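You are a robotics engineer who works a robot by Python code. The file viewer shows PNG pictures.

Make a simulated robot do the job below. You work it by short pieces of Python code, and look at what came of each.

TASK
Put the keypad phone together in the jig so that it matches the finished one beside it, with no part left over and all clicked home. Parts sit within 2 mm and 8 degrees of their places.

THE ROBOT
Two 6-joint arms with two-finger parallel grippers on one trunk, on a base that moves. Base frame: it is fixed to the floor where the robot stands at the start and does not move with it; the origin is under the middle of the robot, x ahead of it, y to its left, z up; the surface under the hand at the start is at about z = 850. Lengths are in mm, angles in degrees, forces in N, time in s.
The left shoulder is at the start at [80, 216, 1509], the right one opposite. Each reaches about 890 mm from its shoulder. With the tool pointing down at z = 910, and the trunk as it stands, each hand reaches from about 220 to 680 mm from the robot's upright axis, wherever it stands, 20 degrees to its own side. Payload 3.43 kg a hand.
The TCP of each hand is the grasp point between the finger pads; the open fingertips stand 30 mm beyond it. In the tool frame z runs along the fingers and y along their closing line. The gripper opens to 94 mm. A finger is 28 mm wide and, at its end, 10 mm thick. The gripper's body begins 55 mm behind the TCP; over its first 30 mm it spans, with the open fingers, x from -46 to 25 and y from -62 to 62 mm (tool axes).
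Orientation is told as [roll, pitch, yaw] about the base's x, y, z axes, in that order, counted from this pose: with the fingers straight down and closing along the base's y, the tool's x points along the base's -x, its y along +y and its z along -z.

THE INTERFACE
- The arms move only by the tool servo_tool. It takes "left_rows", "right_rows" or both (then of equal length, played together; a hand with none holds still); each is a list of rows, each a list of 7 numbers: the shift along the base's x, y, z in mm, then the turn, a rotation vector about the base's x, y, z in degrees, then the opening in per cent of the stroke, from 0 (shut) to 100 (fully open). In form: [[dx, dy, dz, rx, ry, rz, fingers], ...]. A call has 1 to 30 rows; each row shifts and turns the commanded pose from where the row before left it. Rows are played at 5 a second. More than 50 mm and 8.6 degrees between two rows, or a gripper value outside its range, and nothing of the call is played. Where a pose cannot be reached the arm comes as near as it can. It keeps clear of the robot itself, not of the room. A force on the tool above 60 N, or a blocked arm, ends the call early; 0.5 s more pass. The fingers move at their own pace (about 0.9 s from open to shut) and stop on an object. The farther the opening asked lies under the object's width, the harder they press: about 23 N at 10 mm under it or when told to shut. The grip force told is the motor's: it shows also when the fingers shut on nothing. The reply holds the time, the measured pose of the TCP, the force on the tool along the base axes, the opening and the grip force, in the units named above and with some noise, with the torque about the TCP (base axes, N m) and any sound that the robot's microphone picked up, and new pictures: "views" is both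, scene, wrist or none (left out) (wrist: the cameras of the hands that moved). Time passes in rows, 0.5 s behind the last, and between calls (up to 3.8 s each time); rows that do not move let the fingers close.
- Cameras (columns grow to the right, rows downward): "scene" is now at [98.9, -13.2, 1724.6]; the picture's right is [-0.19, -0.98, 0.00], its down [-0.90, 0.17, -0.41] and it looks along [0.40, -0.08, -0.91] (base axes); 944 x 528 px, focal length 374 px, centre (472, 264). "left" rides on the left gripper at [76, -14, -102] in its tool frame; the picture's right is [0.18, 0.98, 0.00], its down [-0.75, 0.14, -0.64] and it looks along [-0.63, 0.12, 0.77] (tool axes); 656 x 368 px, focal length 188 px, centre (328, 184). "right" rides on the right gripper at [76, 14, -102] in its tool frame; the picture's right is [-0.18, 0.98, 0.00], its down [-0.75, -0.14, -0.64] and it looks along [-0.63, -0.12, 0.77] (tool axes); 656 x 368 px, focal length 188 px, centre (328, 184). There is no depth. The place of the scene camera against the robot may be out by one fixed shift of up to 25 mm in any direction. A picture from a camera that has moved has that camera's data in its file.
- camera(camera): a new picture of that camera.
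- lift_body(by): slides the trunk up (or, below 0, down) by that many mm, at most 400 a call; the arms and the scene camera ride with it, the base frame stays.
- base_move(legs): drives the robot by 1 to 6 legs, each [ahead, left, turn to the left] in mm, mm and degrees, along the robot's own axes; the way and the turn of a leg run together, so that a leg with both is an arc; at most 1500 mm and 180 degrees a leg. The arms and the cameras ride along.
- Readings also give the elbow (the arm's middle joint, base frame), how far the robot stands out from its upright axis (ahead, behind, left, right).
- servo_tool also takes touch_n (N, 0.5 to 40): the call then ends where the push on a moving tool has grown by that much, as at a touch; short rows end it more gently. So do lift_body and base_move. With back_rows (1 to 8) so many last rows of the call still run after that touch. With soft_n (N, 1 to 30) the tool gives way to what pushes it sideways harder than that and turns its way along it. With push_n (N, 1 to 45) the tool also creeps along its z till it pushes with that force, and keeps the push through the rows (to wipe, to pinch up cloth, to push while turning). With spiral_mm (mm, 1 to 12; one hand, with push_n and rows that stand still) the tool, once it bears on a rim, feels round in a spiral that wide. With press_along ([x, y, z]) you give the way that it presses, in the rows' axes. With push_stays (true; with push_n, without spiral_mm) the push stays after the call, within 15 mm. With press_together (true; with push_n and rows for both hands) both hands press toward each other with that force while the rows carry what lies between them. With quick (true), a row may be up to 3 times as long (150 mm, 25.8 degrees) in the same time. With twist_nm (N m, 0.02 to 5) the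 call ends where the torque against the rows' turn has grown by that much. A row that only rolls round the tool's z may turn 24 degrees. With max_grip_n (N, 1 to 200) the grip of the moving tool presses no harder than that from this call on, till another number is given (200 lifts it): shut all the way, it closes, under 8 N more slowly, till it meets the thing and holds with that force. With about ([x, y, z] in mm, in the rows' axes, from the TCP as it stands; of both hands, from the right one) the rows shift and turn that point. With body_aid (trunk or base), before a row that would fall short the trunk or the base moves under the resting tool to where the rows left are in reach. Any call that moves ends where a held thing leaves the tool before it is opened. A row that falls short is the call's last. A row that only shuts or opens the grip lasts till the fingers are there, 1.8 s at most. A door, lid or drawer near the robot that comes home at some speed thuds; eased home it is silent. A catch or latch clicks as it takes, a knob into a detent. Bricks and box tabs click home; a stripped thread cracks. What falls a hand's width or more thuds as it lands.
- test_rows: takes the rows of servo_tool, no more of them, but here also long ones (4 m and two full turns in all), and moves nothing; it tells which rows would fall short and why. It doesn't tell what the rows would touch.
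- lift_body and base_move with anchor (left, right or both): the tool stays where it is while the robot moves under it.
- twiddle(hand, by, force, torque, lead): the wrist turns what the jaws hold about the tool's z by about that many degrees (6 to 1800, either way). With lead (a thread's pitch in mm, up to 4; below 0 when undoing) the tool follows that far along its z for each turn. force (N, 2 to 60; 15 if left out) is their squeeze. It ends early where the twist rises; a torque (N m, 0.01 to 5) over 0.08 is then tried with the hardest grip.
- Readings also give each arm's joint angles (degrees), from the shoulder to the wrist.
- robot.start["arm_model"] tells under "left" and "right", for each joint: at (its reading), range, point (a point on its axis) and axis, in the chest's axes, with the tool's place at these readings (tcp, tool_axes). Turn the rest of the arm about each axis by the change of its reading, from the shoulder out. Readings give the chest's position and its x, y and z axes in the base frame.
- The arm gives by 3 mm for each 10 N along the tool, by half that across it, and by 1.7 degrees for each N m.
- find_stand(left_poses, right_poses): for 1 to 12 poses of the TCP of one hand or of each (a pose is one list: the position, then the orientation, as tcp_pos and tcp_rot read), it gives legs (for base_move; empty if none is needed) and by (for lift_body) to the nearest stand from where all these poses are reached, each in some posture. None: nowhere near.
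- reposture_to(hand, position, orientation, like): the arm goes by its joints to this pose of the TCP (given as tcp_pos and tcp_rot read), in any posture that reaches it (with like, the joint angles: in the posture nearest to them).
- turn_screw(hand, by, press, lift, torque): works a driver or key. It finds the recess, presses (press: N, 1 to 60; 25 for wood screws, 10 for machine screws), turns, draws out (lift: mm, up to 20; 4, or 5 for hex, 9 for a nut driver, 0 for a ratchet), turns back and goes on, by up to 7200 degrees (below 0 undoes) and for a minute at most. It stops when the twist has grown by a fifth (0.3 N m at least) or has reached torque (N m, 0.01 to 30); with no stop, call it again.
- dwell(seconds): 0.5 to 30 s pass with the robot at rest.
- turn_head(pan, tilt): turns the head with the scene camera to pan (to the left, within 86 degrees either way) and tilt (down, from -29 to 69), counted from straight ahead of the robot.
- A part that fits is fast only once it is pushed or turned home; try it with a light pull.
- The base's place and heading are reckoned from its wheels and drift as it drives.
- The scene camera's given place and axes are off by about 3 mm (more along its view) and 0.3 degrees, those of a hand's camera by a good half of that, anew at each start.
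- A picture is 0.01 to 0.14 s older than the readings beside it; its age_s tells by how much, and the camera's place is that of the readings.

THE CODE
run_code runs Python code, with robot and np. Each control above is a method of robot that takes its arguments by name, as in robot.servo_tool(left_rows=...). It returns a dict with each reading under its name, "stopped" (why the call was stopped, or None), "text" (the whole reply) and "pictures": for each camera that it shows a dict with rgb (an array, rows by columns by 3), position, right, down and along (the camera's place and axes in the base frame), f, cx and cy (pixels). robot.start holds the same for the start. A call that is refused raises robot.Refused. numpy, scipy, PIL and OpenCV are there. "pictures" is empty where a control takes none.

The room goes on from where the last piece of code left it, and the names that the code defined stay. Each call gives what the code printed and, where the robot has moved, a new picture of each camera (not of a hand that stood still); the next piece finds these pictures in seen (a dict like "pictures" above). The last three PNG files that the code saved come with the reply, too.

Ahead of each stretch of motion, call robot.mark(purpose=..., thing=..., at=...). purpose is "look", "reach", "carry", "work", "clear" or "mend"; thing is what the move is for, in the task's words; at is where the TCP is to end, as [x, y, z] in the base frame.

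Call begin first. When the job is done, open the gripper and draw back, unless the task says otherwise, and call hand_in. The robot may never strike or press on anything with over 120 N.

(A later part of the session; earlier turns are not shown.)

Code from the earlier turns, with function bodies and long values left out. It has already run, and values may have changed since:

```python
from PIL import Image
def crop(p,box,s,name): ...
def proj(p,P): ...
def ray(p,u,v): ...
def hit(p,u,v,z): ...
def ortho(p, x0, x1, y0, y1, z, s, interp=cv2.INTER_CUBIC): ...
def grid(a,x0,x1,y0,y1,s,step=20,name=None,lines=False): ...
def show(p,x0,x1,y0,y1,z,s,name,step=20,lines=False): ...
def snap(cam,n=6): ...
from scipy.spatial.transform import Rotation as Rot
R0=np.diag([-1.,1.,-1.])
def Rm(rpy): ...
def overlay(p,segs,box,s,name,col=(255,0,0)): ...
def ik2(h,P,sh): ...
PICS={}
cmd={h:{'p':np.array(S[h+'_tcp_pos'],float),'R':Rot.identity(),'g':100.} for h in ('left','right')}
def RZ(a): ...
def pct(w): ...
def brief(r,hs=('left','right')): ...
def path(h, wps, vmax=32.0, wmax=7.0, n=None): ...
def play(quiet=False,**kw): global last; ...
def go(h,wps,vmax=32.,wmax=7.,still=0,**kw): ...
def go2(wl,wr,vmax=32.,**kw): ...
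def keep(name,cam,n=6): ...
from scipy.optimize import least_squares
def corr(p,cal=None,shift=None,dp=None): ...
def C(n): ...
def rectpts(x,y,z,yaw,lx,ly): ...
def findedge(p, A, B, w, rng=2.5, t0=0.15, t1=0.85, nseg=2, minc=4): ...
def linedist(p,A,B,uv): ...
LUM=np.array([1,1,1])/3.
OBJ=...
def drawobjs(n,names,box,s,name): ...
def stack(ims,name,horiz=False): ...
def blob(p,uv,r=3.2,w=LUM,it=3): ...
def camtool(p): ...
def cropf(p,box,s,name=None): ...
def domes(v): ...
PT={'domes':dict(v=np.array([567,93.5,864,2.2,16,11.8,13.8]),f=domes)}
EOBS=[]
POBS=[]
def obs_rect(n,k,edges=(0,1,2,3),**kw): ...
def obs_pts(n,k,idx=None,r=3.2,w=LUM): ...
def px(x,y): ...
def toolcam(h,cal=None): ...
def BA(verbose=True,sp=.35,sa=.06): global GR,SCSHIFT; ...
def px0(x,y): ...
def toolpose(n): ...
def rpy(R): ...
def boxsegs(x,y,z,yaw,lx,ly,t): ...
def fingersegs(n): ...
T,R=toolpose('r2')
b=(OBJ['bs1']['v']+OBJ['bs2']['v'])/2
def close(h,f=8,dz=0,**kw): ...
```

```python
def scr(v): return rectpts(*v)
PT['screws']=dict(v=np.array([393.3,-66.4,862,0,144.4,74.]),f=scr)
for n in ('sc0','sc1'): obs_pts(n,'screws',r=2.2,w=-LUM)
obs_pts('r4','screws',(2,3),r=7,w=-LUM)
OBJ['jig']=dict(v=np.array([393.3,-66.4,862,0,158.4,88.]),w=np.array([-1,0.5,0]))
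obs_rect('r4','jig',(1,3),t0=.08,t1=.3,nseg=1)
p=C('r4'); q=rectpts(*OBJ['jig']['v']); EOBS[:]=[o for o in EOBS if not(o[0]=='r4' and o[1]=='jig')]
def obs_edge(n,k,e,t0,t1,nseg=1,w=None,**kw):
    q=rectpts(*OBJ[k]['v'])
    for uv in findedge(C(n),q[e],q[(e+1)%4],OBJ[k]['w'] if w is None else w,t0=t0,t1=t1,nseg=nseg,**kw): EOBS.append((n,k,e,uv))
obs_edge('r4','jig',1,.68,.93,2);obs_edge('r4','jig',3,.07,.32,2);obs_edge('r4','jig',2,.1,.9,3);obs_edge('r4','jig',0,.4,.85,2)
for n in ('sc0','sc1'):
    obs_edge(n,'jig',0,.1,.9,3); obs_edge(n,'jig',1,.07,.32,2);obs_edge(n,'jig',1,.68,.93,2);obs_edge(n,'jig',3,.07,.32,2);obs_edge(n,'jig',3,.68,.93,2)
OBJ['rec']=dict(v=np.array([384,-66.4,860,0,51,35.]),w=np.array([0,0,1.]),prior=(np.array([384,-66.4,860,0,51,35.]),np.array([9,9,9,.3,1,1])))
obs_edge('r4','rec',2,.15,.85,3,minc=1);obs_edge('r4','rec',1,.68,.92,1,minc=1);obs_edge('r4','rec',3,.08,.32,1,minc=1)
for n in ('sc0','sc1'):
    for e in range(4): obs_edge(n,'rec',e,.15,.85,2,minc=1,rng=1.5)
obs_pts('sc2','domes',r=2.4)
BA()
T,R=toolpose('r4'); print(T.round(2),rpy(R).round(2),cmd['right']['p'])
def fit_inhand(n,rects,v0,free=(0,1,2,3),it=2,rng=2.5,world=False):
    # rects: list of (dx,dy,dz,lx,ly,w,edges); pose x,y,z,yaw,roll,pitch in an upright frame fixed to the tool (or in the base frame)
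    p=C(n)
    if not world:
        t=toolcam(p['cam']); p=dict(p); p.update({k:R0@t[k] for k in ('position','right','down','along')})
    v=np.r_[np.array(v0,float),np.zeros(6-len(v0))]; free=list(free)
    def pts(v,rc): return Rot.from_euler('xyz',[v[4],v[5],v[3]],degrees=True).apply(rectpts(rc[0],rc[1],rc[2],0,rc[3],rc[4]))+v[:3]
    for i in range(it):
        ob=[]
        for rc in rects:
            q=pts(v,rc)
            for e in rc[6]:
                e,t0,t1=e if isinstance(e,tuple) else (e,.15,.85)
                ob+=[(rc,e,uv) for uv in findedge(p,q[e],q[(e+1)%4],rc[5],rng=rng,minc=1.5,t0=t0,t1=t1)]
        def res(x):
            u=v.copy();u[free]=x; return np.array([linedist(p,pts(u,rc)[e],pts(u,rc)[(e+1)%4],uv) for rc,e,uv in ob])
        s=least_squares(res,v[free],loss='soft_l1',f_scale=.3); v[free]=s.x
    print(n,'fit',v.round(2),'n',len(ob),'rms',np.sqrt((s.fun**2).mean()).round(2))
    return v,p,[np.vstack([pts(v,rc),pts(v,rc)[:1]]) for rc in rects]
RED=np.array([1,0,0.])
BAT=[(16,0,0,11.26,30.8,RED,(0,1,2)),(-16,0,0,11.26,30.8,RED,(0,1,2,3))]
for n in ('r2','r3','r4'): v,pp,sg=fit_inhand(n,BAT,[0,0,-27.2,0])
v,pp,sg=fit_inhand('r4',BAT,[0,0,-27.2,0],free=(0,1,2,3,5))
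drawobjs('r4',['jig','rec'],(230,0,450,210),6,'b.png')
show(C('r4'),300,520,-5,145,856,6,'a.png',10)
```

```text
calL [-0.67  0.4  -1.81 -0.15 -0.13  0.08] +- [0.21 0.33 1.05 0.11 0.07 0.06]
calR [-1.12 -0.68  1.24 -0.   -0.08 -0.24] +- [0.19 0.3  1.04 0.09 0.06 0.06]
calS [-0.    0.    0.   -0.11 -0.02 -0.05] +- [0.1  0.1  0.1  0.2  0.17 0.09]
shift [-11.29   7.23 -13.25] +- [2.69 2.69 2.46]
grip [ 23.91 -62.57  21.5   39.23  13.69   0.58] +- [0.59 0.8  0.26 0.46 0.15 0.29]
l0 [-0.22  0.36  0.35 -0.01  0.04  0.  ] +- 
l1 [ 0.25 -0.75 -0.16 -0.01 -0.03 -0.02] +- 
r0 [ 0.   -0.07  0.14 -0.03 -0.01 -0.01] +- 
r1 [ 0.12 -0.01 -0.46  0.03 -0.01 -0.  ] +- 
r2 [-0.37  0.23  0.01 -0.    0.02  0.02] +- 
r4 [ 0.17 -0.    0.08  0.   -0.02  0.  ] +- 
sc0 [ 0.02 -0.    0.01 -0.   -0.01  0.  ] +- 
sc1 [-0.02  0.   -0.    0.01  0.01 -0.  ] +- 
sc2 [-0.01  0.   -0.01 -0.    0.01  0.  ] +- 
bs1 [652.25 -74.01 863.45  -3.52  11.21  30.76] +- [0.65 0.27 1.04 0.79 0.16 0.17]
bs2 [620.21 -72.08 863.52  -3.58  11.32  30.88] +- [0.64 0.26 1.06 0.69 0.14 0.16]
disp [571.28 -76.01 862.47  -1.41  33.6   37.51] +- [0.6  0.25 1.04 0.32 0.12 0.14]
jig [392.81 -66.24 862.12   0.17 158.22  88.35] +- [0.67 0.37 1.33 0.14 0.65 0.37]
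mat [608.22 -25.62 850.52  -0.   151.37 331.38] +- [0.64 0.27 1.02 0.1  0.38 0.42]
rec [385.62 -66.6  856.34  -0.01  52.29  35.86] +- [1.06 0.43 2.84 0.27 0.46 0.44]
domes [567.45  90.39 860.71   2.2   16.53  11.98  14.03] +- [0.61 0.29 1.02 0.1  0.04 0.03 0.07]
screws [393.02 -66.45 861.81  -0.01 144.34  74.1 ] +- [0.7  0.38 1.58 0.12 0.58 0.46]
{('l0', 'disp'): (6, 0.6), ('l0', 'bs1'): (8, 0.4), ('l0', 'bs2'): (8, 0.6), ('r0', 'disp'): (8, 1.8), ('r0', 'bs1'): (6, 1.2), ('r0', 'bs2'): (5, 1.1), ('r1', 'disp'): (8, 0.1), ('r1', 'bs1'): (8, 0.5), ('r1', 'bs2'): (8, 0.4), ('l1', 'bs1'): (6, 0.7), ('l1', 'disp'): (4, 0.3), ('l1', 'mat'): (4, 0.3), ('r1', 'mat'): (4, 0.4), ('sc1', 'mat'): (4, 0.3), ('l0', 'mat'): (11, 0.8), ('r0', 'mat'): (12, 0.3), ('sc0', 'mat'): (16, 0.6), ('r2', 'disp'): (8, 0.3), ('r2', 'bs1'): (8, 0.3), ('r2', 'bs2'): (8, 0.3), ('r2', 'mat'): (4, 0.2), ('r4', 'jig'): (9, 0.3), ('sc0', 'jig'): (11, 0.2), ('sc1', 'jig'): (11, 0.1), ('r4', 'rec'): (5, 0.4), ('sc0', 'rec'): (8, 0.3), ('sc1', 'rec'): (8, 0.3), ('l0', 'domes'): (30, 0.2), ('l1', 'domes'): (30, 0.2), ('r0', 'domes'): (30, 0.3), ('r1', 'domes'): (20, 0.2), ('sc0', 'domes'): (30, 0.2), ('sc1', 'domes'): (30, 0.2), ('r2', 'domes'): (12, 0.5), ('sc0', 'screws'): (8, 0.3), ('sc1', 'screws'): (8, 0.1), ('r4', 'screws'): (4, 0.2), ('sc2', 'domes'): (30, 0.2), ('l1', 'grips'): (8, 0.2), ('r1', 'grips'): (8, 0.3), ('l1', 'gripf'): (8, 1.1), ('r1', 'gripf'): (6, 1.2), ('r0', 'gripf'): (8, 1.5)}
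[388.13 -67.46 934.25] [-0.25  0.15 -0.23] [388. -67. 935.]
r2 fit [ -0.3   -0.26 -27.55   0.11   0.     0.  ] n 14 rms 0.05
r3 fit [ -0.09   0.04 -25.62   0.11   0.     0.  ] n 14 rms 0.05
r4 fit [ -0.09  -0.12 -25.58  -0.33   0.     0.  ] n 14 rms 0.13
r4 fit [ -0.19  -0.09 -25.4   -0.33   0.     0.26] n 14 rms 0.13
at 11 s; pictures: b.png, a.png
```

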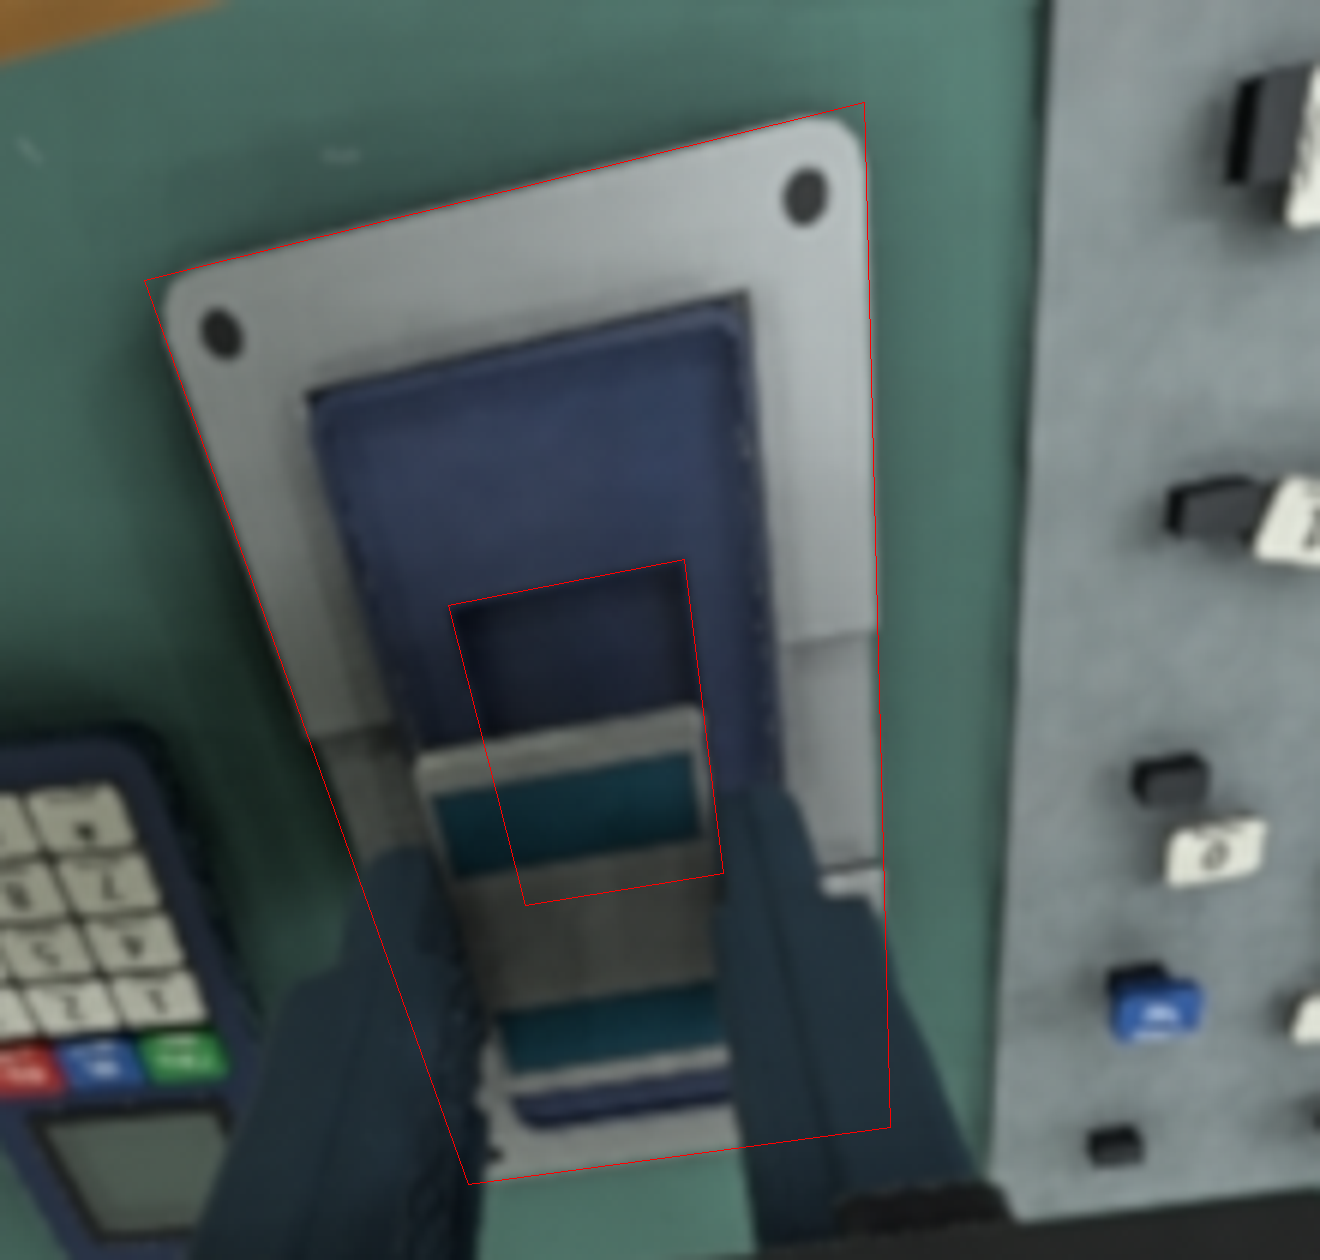

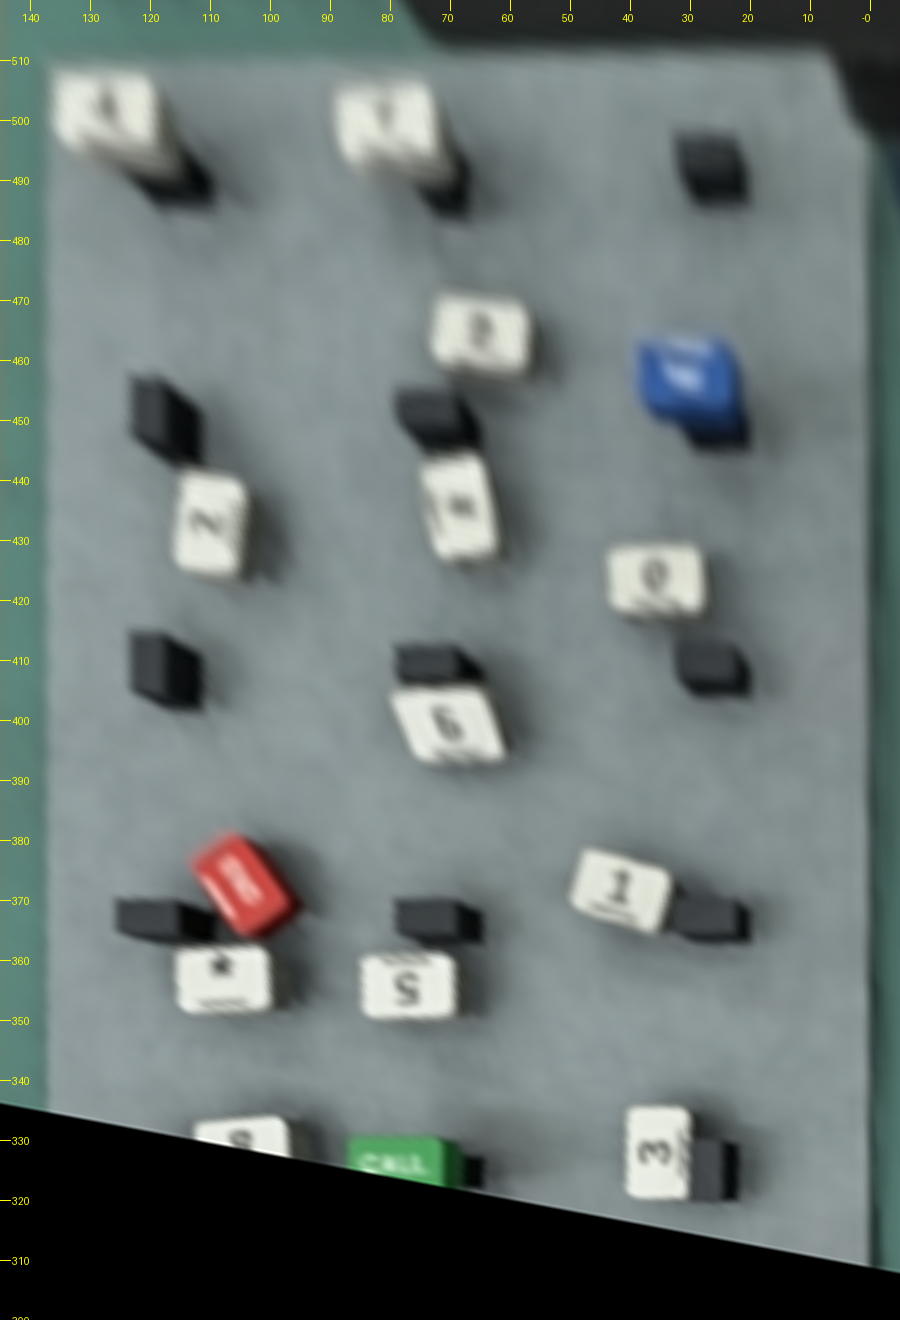

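```python
r=go('right',[([384.3,-66.0,901],Rot.from_euler('xyz',[0.2,-0.1,0.3],degrees=True),None)],vmax=12,still=1)
keep('r5','right')
obs_pts('r5','screws',(2,3),r=8,w=-LUM)
obs_edge('r5','jig',1,.68,.93,2);obs_edge('r5','jig',3,.07,.32,2);obs_edge('r5','jig',2,.1,.9,3)
obs_edge('r5','rec',2,.15,.85,3,minc=1)
obs_rect('r3','disp');obs_rect('r3','mat',(1,2),nseg=4,minc=2); obs_pts('r3','domes',range(6),r=6)
BA(False)
for n in ('r2','r3','r4','r5'):
    T,R=toolpose(n); print(n,T.round(2),rpy(R).round(2),PICS[n]['cmd']['p'],PICS[n]['dp'].round(2))
print(OBJ['rec']['v'],OBJ['jig']['v'],PT['screws']['v'])
v,pp,sg=fit_inhand('r5',BAT,[0,0,-25.6,0])
def gam(im,g=0.6,k=1.3): return Image.fromarray(np.clip(255*k*(np.asarray(im)/255.)**g,0,255).astype(np.uint8))
gam(cropf(PICS['r5'],(250,10,410,200),7)).save('b.png')
stack([gam(show(C('r4'),305,475,-115,-15,862,6,None,10)),gam(show(C('r5'),305,475,-115,-15,862,6,None,10))],'a.png',True)
```

```text
t=12.7 stop=None
 right p=[384.6, -66.2, 901.1] r=[0.3, 0.1, 0.4] F=[-0.2, -0.1, -0.4] T=[0.0, 0.05, 0.01] w=33.5 gf=6.6
 chest [-0.2, -0.2, 1424.3] | right joints allow a turn about the tool's z of: [140.0, -190.0]
r2 [636.32 -72.78 891.78] [ 0.08  0.14 -3.55] [635.5 -72.8 891.4] [-0.29  0.2   0.08 -0.    0.01  0.01]
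r3 [636.93 -72.53 890.05] [ 0.04  0.27 -3.56] [635.5 -72.8 890.5] [-0.04  0.22  0.    0.02 -0.01  0.04]
r4 [388.22 -67.14 934.63] [-0.23  0.14 -0.23] [388. -67. 935.] [ 0.23  0.28  0.46  0.02 -0.03  0.  ]
r5 [384.79 -66.78 900.99] [0.24 0.19 0.25] [384.3 -66.  901. ] [-0.23 -0.55 -0.4  -0.03  0.03 -0.01]
[383.78215939 -65.79692545 863.10020254   0.02729801  51.55219565  35.07625151] [392.90512327 -65.91808335 862.57841766   0.09355945 158.36199004  88.29923624] [392.91962562 -65.97633401 863.07008934  -0.02171952 144.15346768  73.77568444]
r5 fit [ -0.13   0.08 -25.52   0.2    0.     0.  ] n 14 rms 0.05
at 13 s; pictures: scene, right, b.png, a.png
```

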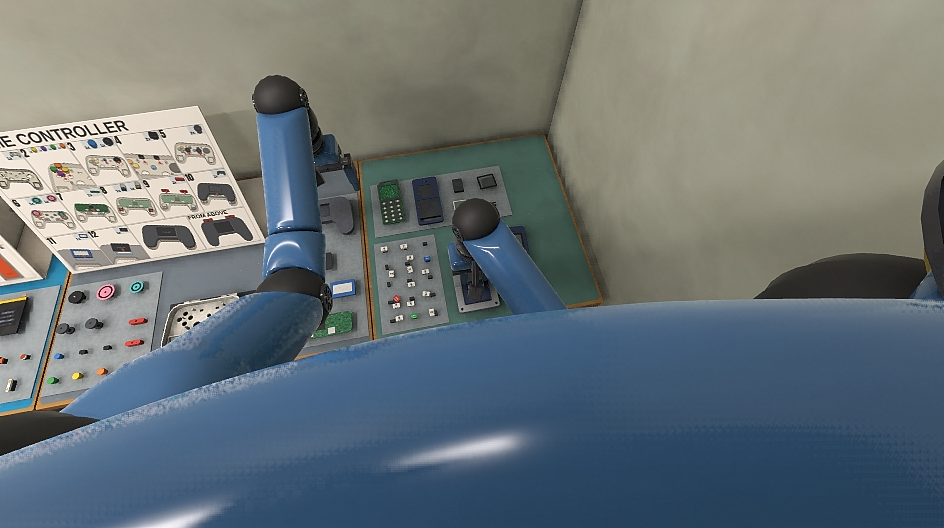

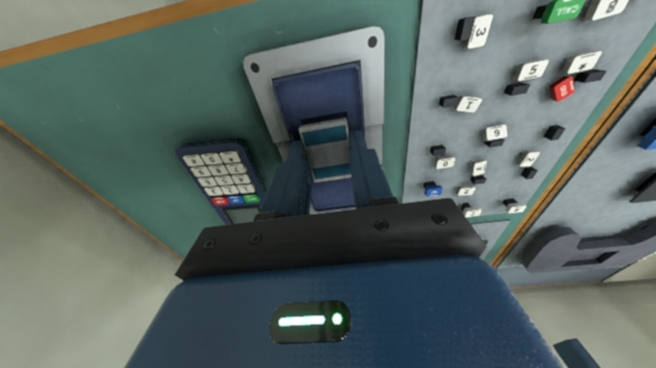

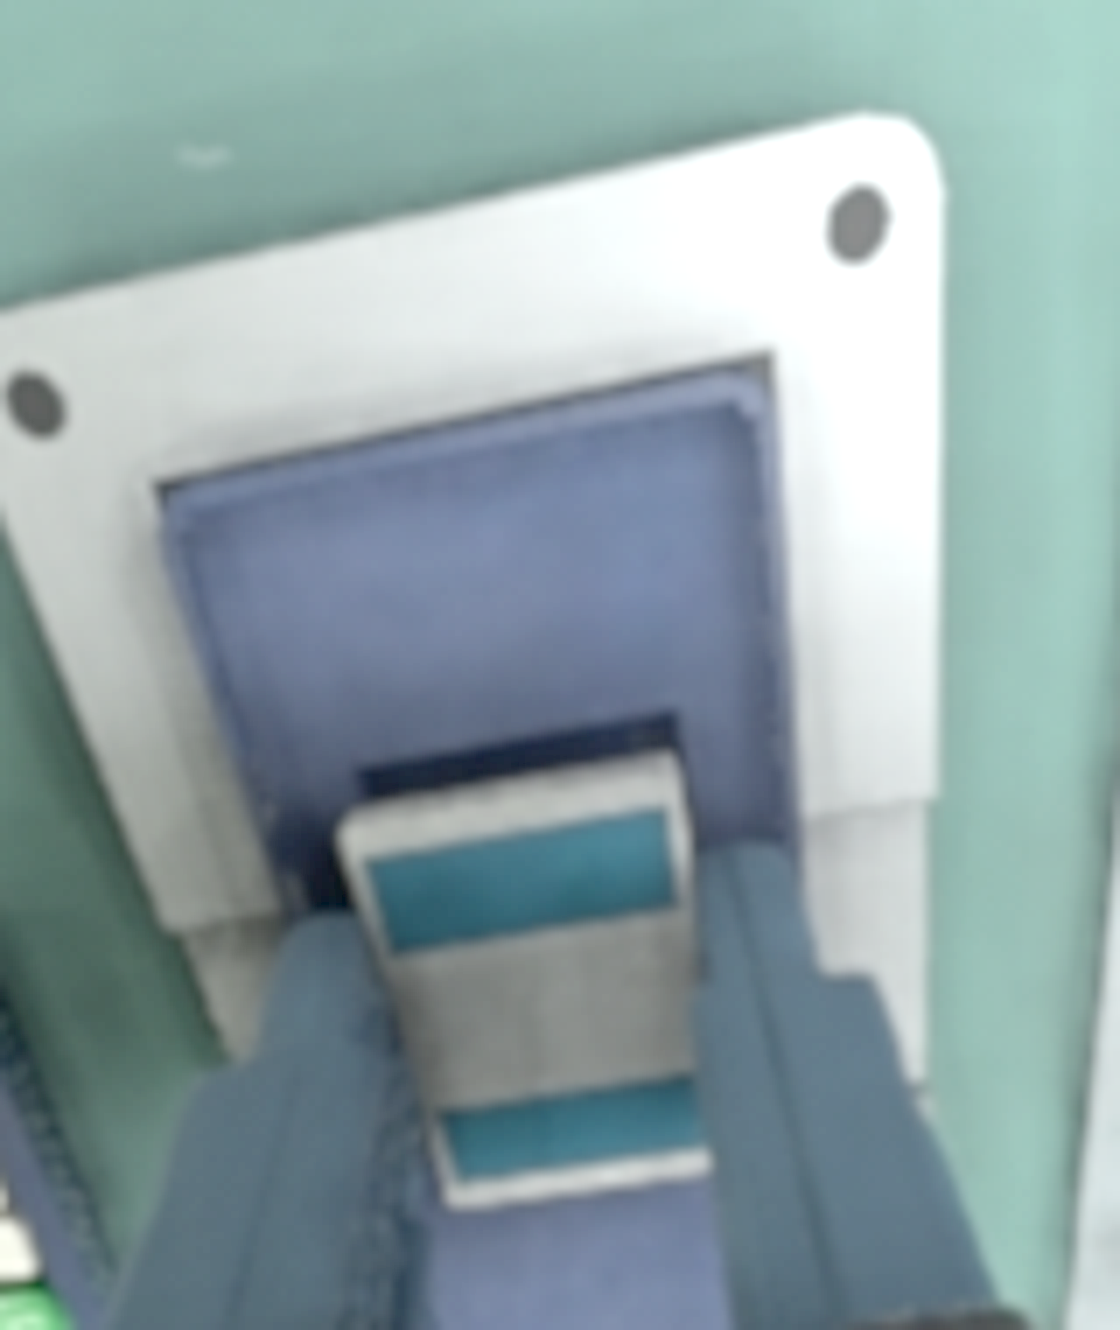

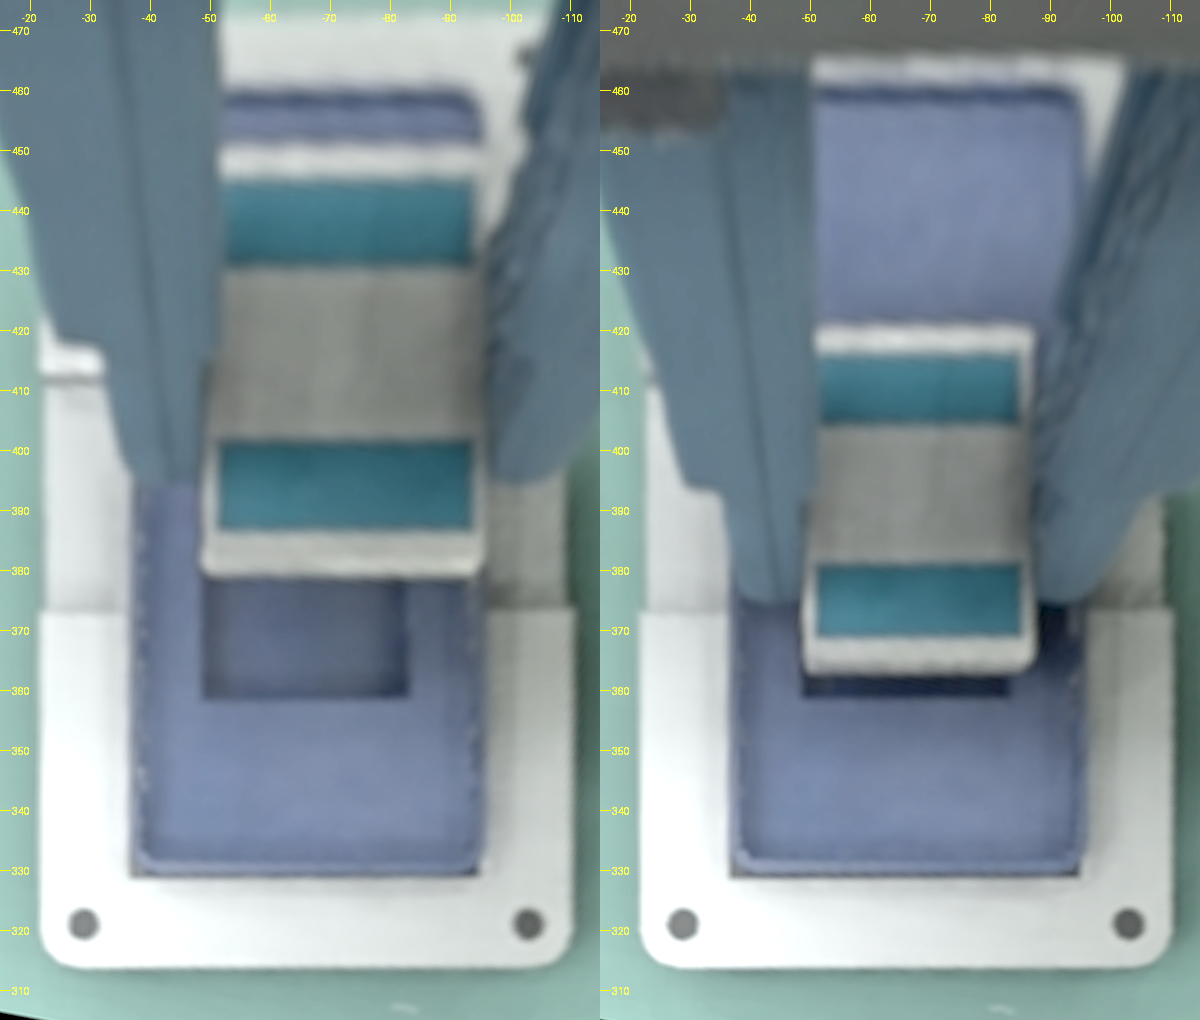

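```python
def down(h,first,n,step=1.,touch=2.,dyaw=0,**kw):
    g=cmd[h]['g']; rows=[[first[0]/2,first[1]/2,first[2]/2,0,0,dyaw/2,g]]*2+[[0,0,-step,0,0,0,g]]*n
    return play(**{h+'_rows':rows},touch_n=touch,**kw)
r=down('right',[-0.7,0.9,-4],7,0.9,2.,dyaw=-0.3)
print(r['text'])
keep('r6','right')
def obs_jig(n):
    obs_pts(n,'screws',(2,3),r=8,w=-LUM)
    obs_edge(n,'jig',1,.68,.93,2);obs_edge(n,'jig',3,.07,.32,2);obs_edge(n,'jig',2,.1,.9,3)
obs_jig('r6'); BA(False)
T,R=toolpose('r6'); print(T.round(2),rpy(R).round(2),OBJ['rec']['v'])
v,pp,sg=fit_inhand('r6',BAT,[0,0,-25.6,0],free=(0,1,2,3))
gam(cropf(PICS['r6'],(250,70,410,200),8)).save('b.png')
```

```text
t=13.7 stop=stopped in row 3 (right hand): the force on the tool changed by as much as was asked; the commanded pose now lies on the row's line, as far along as the tool got
 right p=[385.7, -65.4, 898.5] r=[0.3, 0.1, 0.3] F=[-1.1, -0.1, 1.2] T=[-0.03, 0.02, 0.0] w=33.5 gf=6.3
 chest [-0.4, -0.1, 1424.3] | right joints allow a turn about the tool's z of: [140.0, -190.0] / stopped in row 3 (right hand): the force on the tool changed by as much as was asked; the commanded pose now lies on the row's line, as far along as the tool got
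t: 13.7
left_tcp_pos: [606.3, 201.2, 988.1]
left_tcp_rot: [0.0, 0.0, 0.1]
left_force: [0.5, 0.2, -0.4]
left_wrist_torque: [0.01, 0.01, -0.03]
left_gripper_width: 94.3
left_finger_force: 0.1
left_joint angles: [-1.7, 29.9, 0.0, 78.5, 0.0, -108.5, 1.7]
left_elbow: [295.8, 209.0, 1129.7]
right_tcp_pos: [385.7, -65.4, 898.5]
right_tcp_rot: [0.3, 0.1, 0.3]
right_force: [-1.1, -0.1, 1.2]
right_wrist_torque: [-0.03, 0.02, 0.0]
right_gripper_width: 33.5
right_finger_force: 6.3
right_joint angles: [-25.9, -2.2, 0.0, 106.9, 0.3, -104.6, 25.7]
right_elbow: [102.8, -208.0, 1058.0]
right joints allow a turn about the tool's z of: [140.0, -190.0]
trunk travel left (down, up): [-755.0, 85.0]
robot x, y, heading: [-3.7, -2.1, 0.2]
stands out: [652.0, 332.0, 305.0, 309.0]
chest position: [-0.4, -0.1, 1424.3]
chest axes: [[1.0, 0.0, -0.0002], [0.0, 1.0, -0.0001], [0.0002, 0.0001, 1.0]]
head pan, tilt: [-10.9, 66.0]
stopped in row 3 (right hand): the force on the tool changed by as much as was asked; the commanded pose now lies on the row's line, as far along as the tool got
[384.91 -66.47 899.16] [0.21 0.12 0.23] [383.8115673  -65.50709618 862.87615762   0.01940891  51.5547767   35.08634392]
r6 fit [ -0.12   0.07 -25.55   0.18   0.     0.  ] n 14 rms 0.04
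at 14 s; pictures: scene, b.png
```

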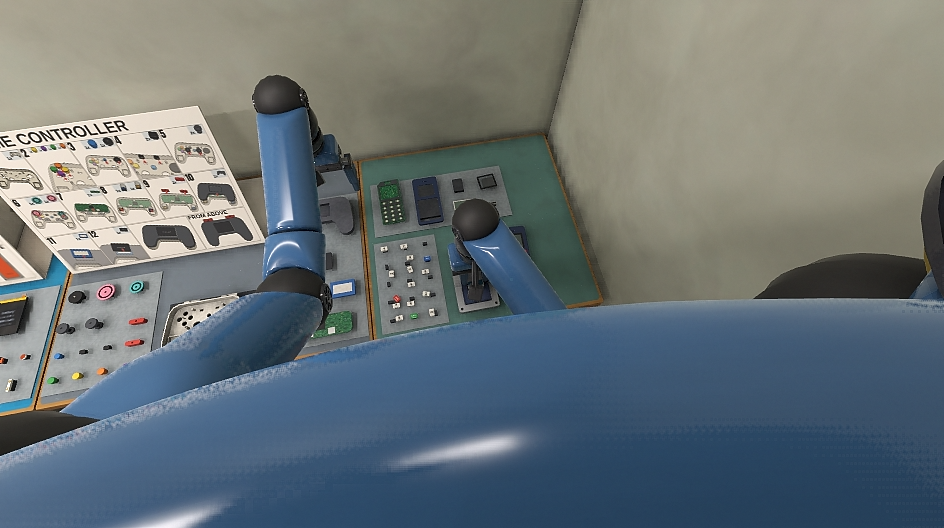

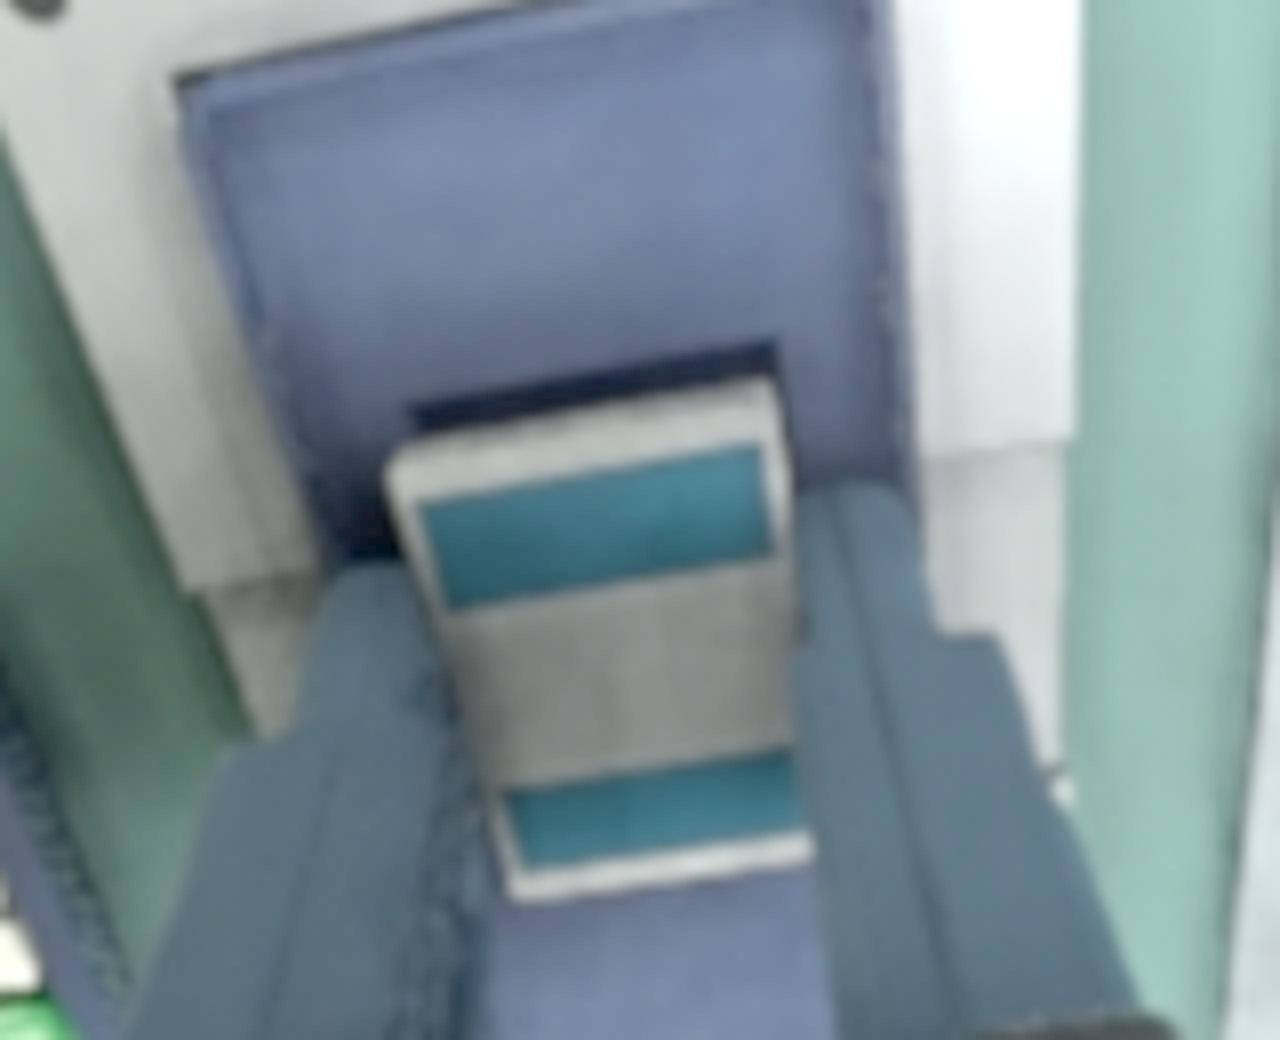

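```python
r=robot.dwell(seconds=0.6); brief(r,('right',)); last=r
print(cmd['right'])
```

```text
t=14.3 stop=None
 right p=[383.8, -66.2, 898.4] r=[0.3, 0.0, 0.3] F=[1.3, -1.4, 0.8] T=[-0.06, -0.03, 0.01] w=33.7 gf=7.0
 chest [-0.2, -0.3, 1424.3] | 
{'p': array([385.7, -65.4, 898.5]), 'R': Rotation.from_matrix(array([[ 0.99999848, -0.00000609, -0.00174532],
                            [-0.        ,  0.99999391, -0.00349065],
                            [ 0.00174533,  0.00349065,  0.99999238]])), 'g': 0.0}
at 14 s; pictures: scene
```

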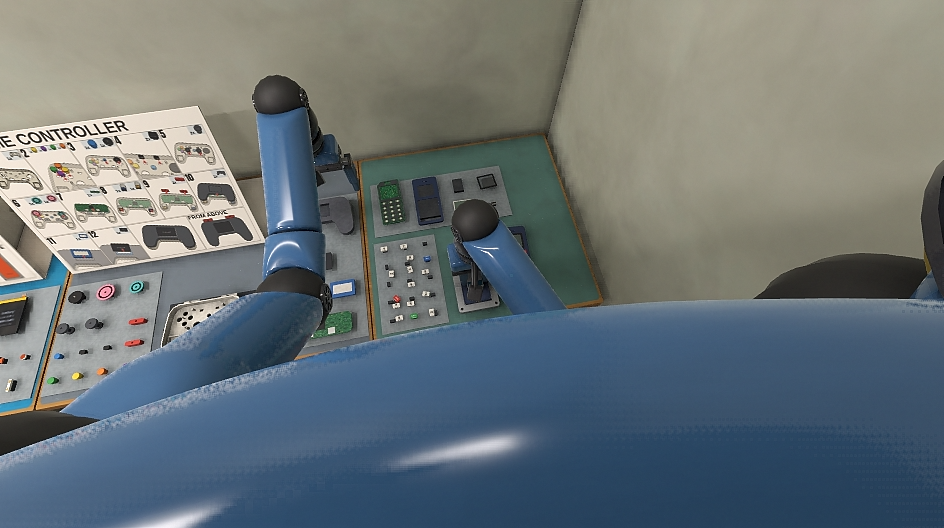

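```python
def nudge(h,d,dyaw=0,still=1,g=None,**kw):
    g=cmd[h]['g'] if g is None else pct(g)
    return play(**{h+'_rows':[[d[0],d[1],d[2],0,0,dyaw,g]]+[[0,0,0,0,0,0,g]]*still},**kw)
def locate(n,fix=True):
    # pose of one picture against the known marks
    E=[o for o in EOBS if o[0]==n]; Pn=[o for o in POBS if o[0]==n]
    RP={k:rectpts(*OBJ[k]['v']) for k in {o[1] for o in E}}; PP={k:PT[k]['f'](PT[k]['v']) for k in {o[1] for o in Pn}}
    def res(d):
        p=corr(PICS[n],dp=d)
        r=[linedist(p,RP[k][e],RP[k][(e+1)%4],uv)/.2 for _,k,e,uv in E]+[a for _,k,i,uv in Pn for a in (proj(p,PP[k][i])-uv)/.12]
        return np.r_[r,d/([.6]*3+[.05]*3)]
    s=least_squares(res,np.zeros(6),loss='soft_l1'); PICS[n]['dp']=s.x
    T,R=toolpose(n); print(n,'tool',T.round(2),rpy(R).round(2),'dp',s.x.round(2),'rms',np.sqrt((s.fun[:-6]**2).mean()).round(2),len(s.fun)-6)
    return T,R
keep('r7','right'); obs_jig('r7'); T,R=locate('r7')
tgt=np.array([383.85+.12,(OBJ['jig']['v'][1]+PT['screws']['v'][1]+OBJ['rec']['v'][1])/3-.07]); print(tgt)
d=tgt-T[:2]
r=nudge('right',[d[0]+.15,d[1]-.2,0.9],dyaw=-0.3,still=2)
keep('r8','right'); obs_jig('r8'); T,R=locate('r8')
```

```text
r7 tool [384.51 -65.67 899.14] [0.11 0.14 0.18] dp [ 0.52  0.3  -0.24  0.01 -0.01  0.01] rms 0.49 11
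[383.97       -65.67931019]
t=14.9 stop=None
 right p=[385.8, -66.0, 899.5] r=[0.2, 0.1, -0.2] F=[0.8, -0.4, -0.6] T=[0.0, 0.01, -0.03] w=33.3 gf=6.6
 chest [-0.3, -0.1, 1424.3] | right joints allow a turn about the tool's z of: [140.0, -190.0]
r8 tool [384.62 -65.58 899.83] [ 0.2   0.19 -0.29] dp [ 0.83 -0.26 -0.87 -0.   -0.01  0.01] rms 0.37 11
at 15 s; pictures: scene
```

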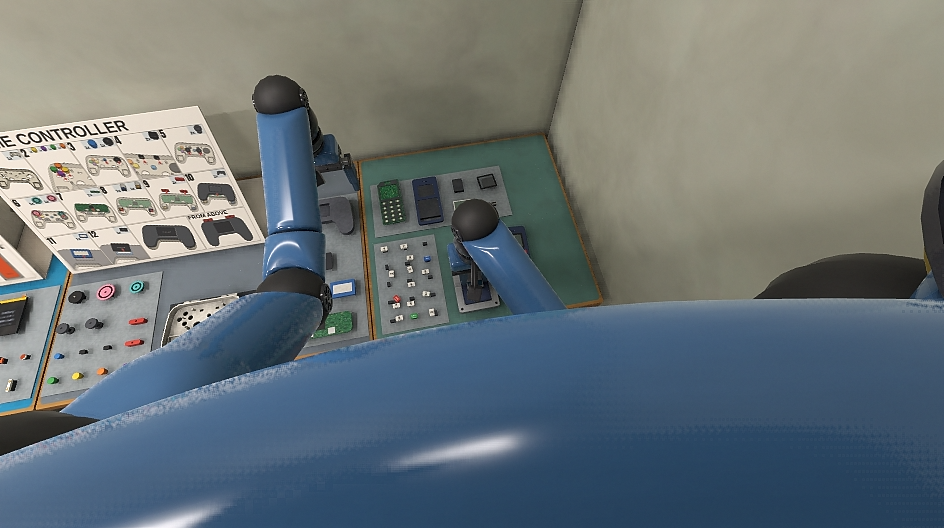

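```python
r=nudge('right',[-0.85,0,-0.2],still=2)
keep('r9','right'); obs_jig('r9'); T,R=locate('r9')
if abs(T[0]-383.85)<.35 and abs(T[1]-tgt[1])<.3:
    r=nudge('right',[0,0,0],g=40,still=1)
    keep('r10','right'); obs_jig('r10'); T,R=locate('r10')
    v,pp,sg=fit_inhand('r10',BAT,[383.8,-65.6,864,0],world=True,rng=3.5,it=3)
    gam(overlay(pp,sg,(250,70,410,200),8,None)).save('b.png')
```

```text
t=15.6 stop=None
 right p=[382.9, -66.1, 897.7] r=[0.2, 0.1, -0.2] F=[0.3, 0.5, 0.2] T=[0.01, 0.0, 0.03] w=33.3 gf=6.7
 chest [-0.3, -0.2, 1424.3] | right joints allow a turn about the tool's z of: [140.0, -190.0]
r9 tool [383.78 -65.47 899.62] [ 0.22  0.09 -0.31] dp [-0.29 -0.95 -0.61 -0.01  0.01  0.02] rms 0.43 11
t=16.6 stop=None
 right p=[382.8, -65.0, 899.5] r=[0.2, 0.1, -0.2] F=[0.8, 0.4, -0.4] T=[-0.01, 0.01, 0.01] w=40.5 gf=0.0
 chest [-0.3, -0.1, 1424.3] | right joints allow a turn about the tool's z of: [140.0, -190.0]
r10 tool [382.98 -65.15 899.34] [ 0.13  0.06 -0.23] dp [ 0.34 -0.08 -0.35  0.   -0.   -0.03] rms 0.51 11
r10 fit [382.51 -65.93 864.45   0.43   0.     0.  ] n 14 rms 0.05
at 17 s; pictures: scene, right, b.png
```

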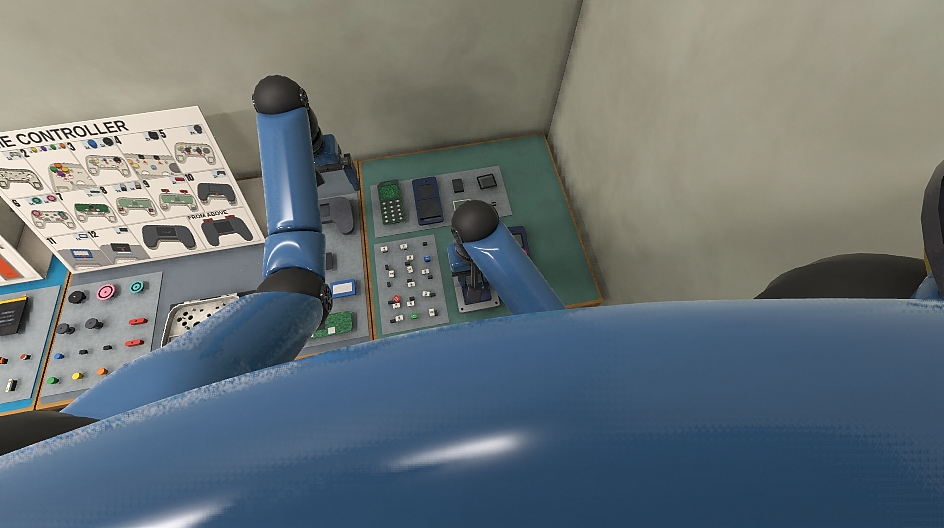

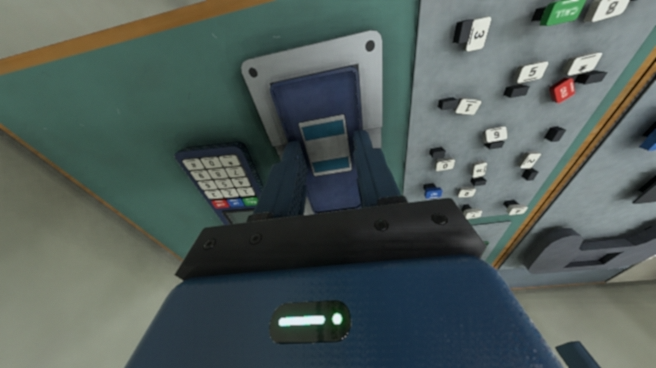

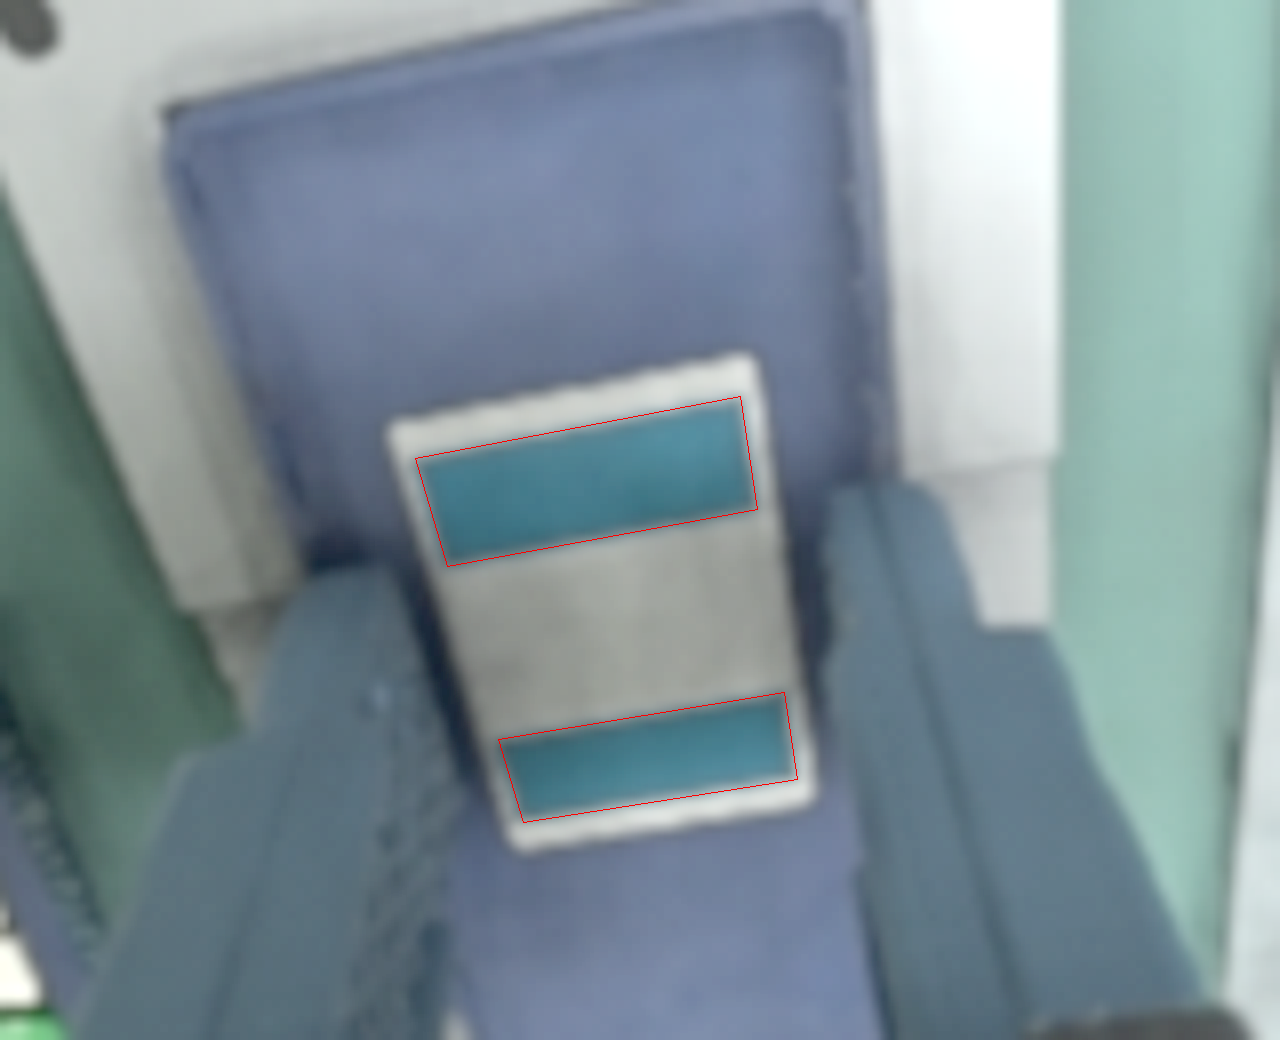

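```python
v,pp,sg=fit_inhand('r10',BAT,v,world=True,free=(0,1,2,3,4,5))
robot.mark(purpose='work',thing='battery',at=[383,-65.6,894])
rows=[[0,-.3,0,0,0,0,0],[0,0,-2,0,0,0,0]]+[[0,0,-1.2,0,0,0,0]]*9
r=play(right_rows=rows,touch_n=14)
keep('r11','right'); obs_jig('r11'); T,R=locate('r11')
gam(cropf(PICS['r11'],(250,70,410,200),8)).save('b.png')
```

```text
r10 fit [382.42 -65.92 864.61   0.44   0.35   0.18] n 14 rms 0.04
t=21.7 stop=stopped in row 10 (right hand): the force on the tool changed by as much as was asked; the commanded pose now lies on the row's line, as far along as the tool got
 right p=[384.2, -65.4, 894.7] r=[0.1, -0.1, -0.2] F=[-0.4, -0.2, 1.0] T=[0.02, 0.0, -0.01] w=0.0 gf=7.4
 chest [0.1, 0.0, 1424.1] | right joints allow a turn about the tool's z of: [140.0, -190.0] / stopped in row 10 (right hand): the force on the tool changed by as much as was asked; the commanded pose now lies on the row's line, as far along as the tool got
r11 tool [383.91 -65.56 895.9 ] [ 0.05 -0.02 -0.29] dp [-0.04 -1.77 -0.31 -0.01  0.    0.02] rms 0.4 9
at 22 s; pictures: scene, right, b.png
```

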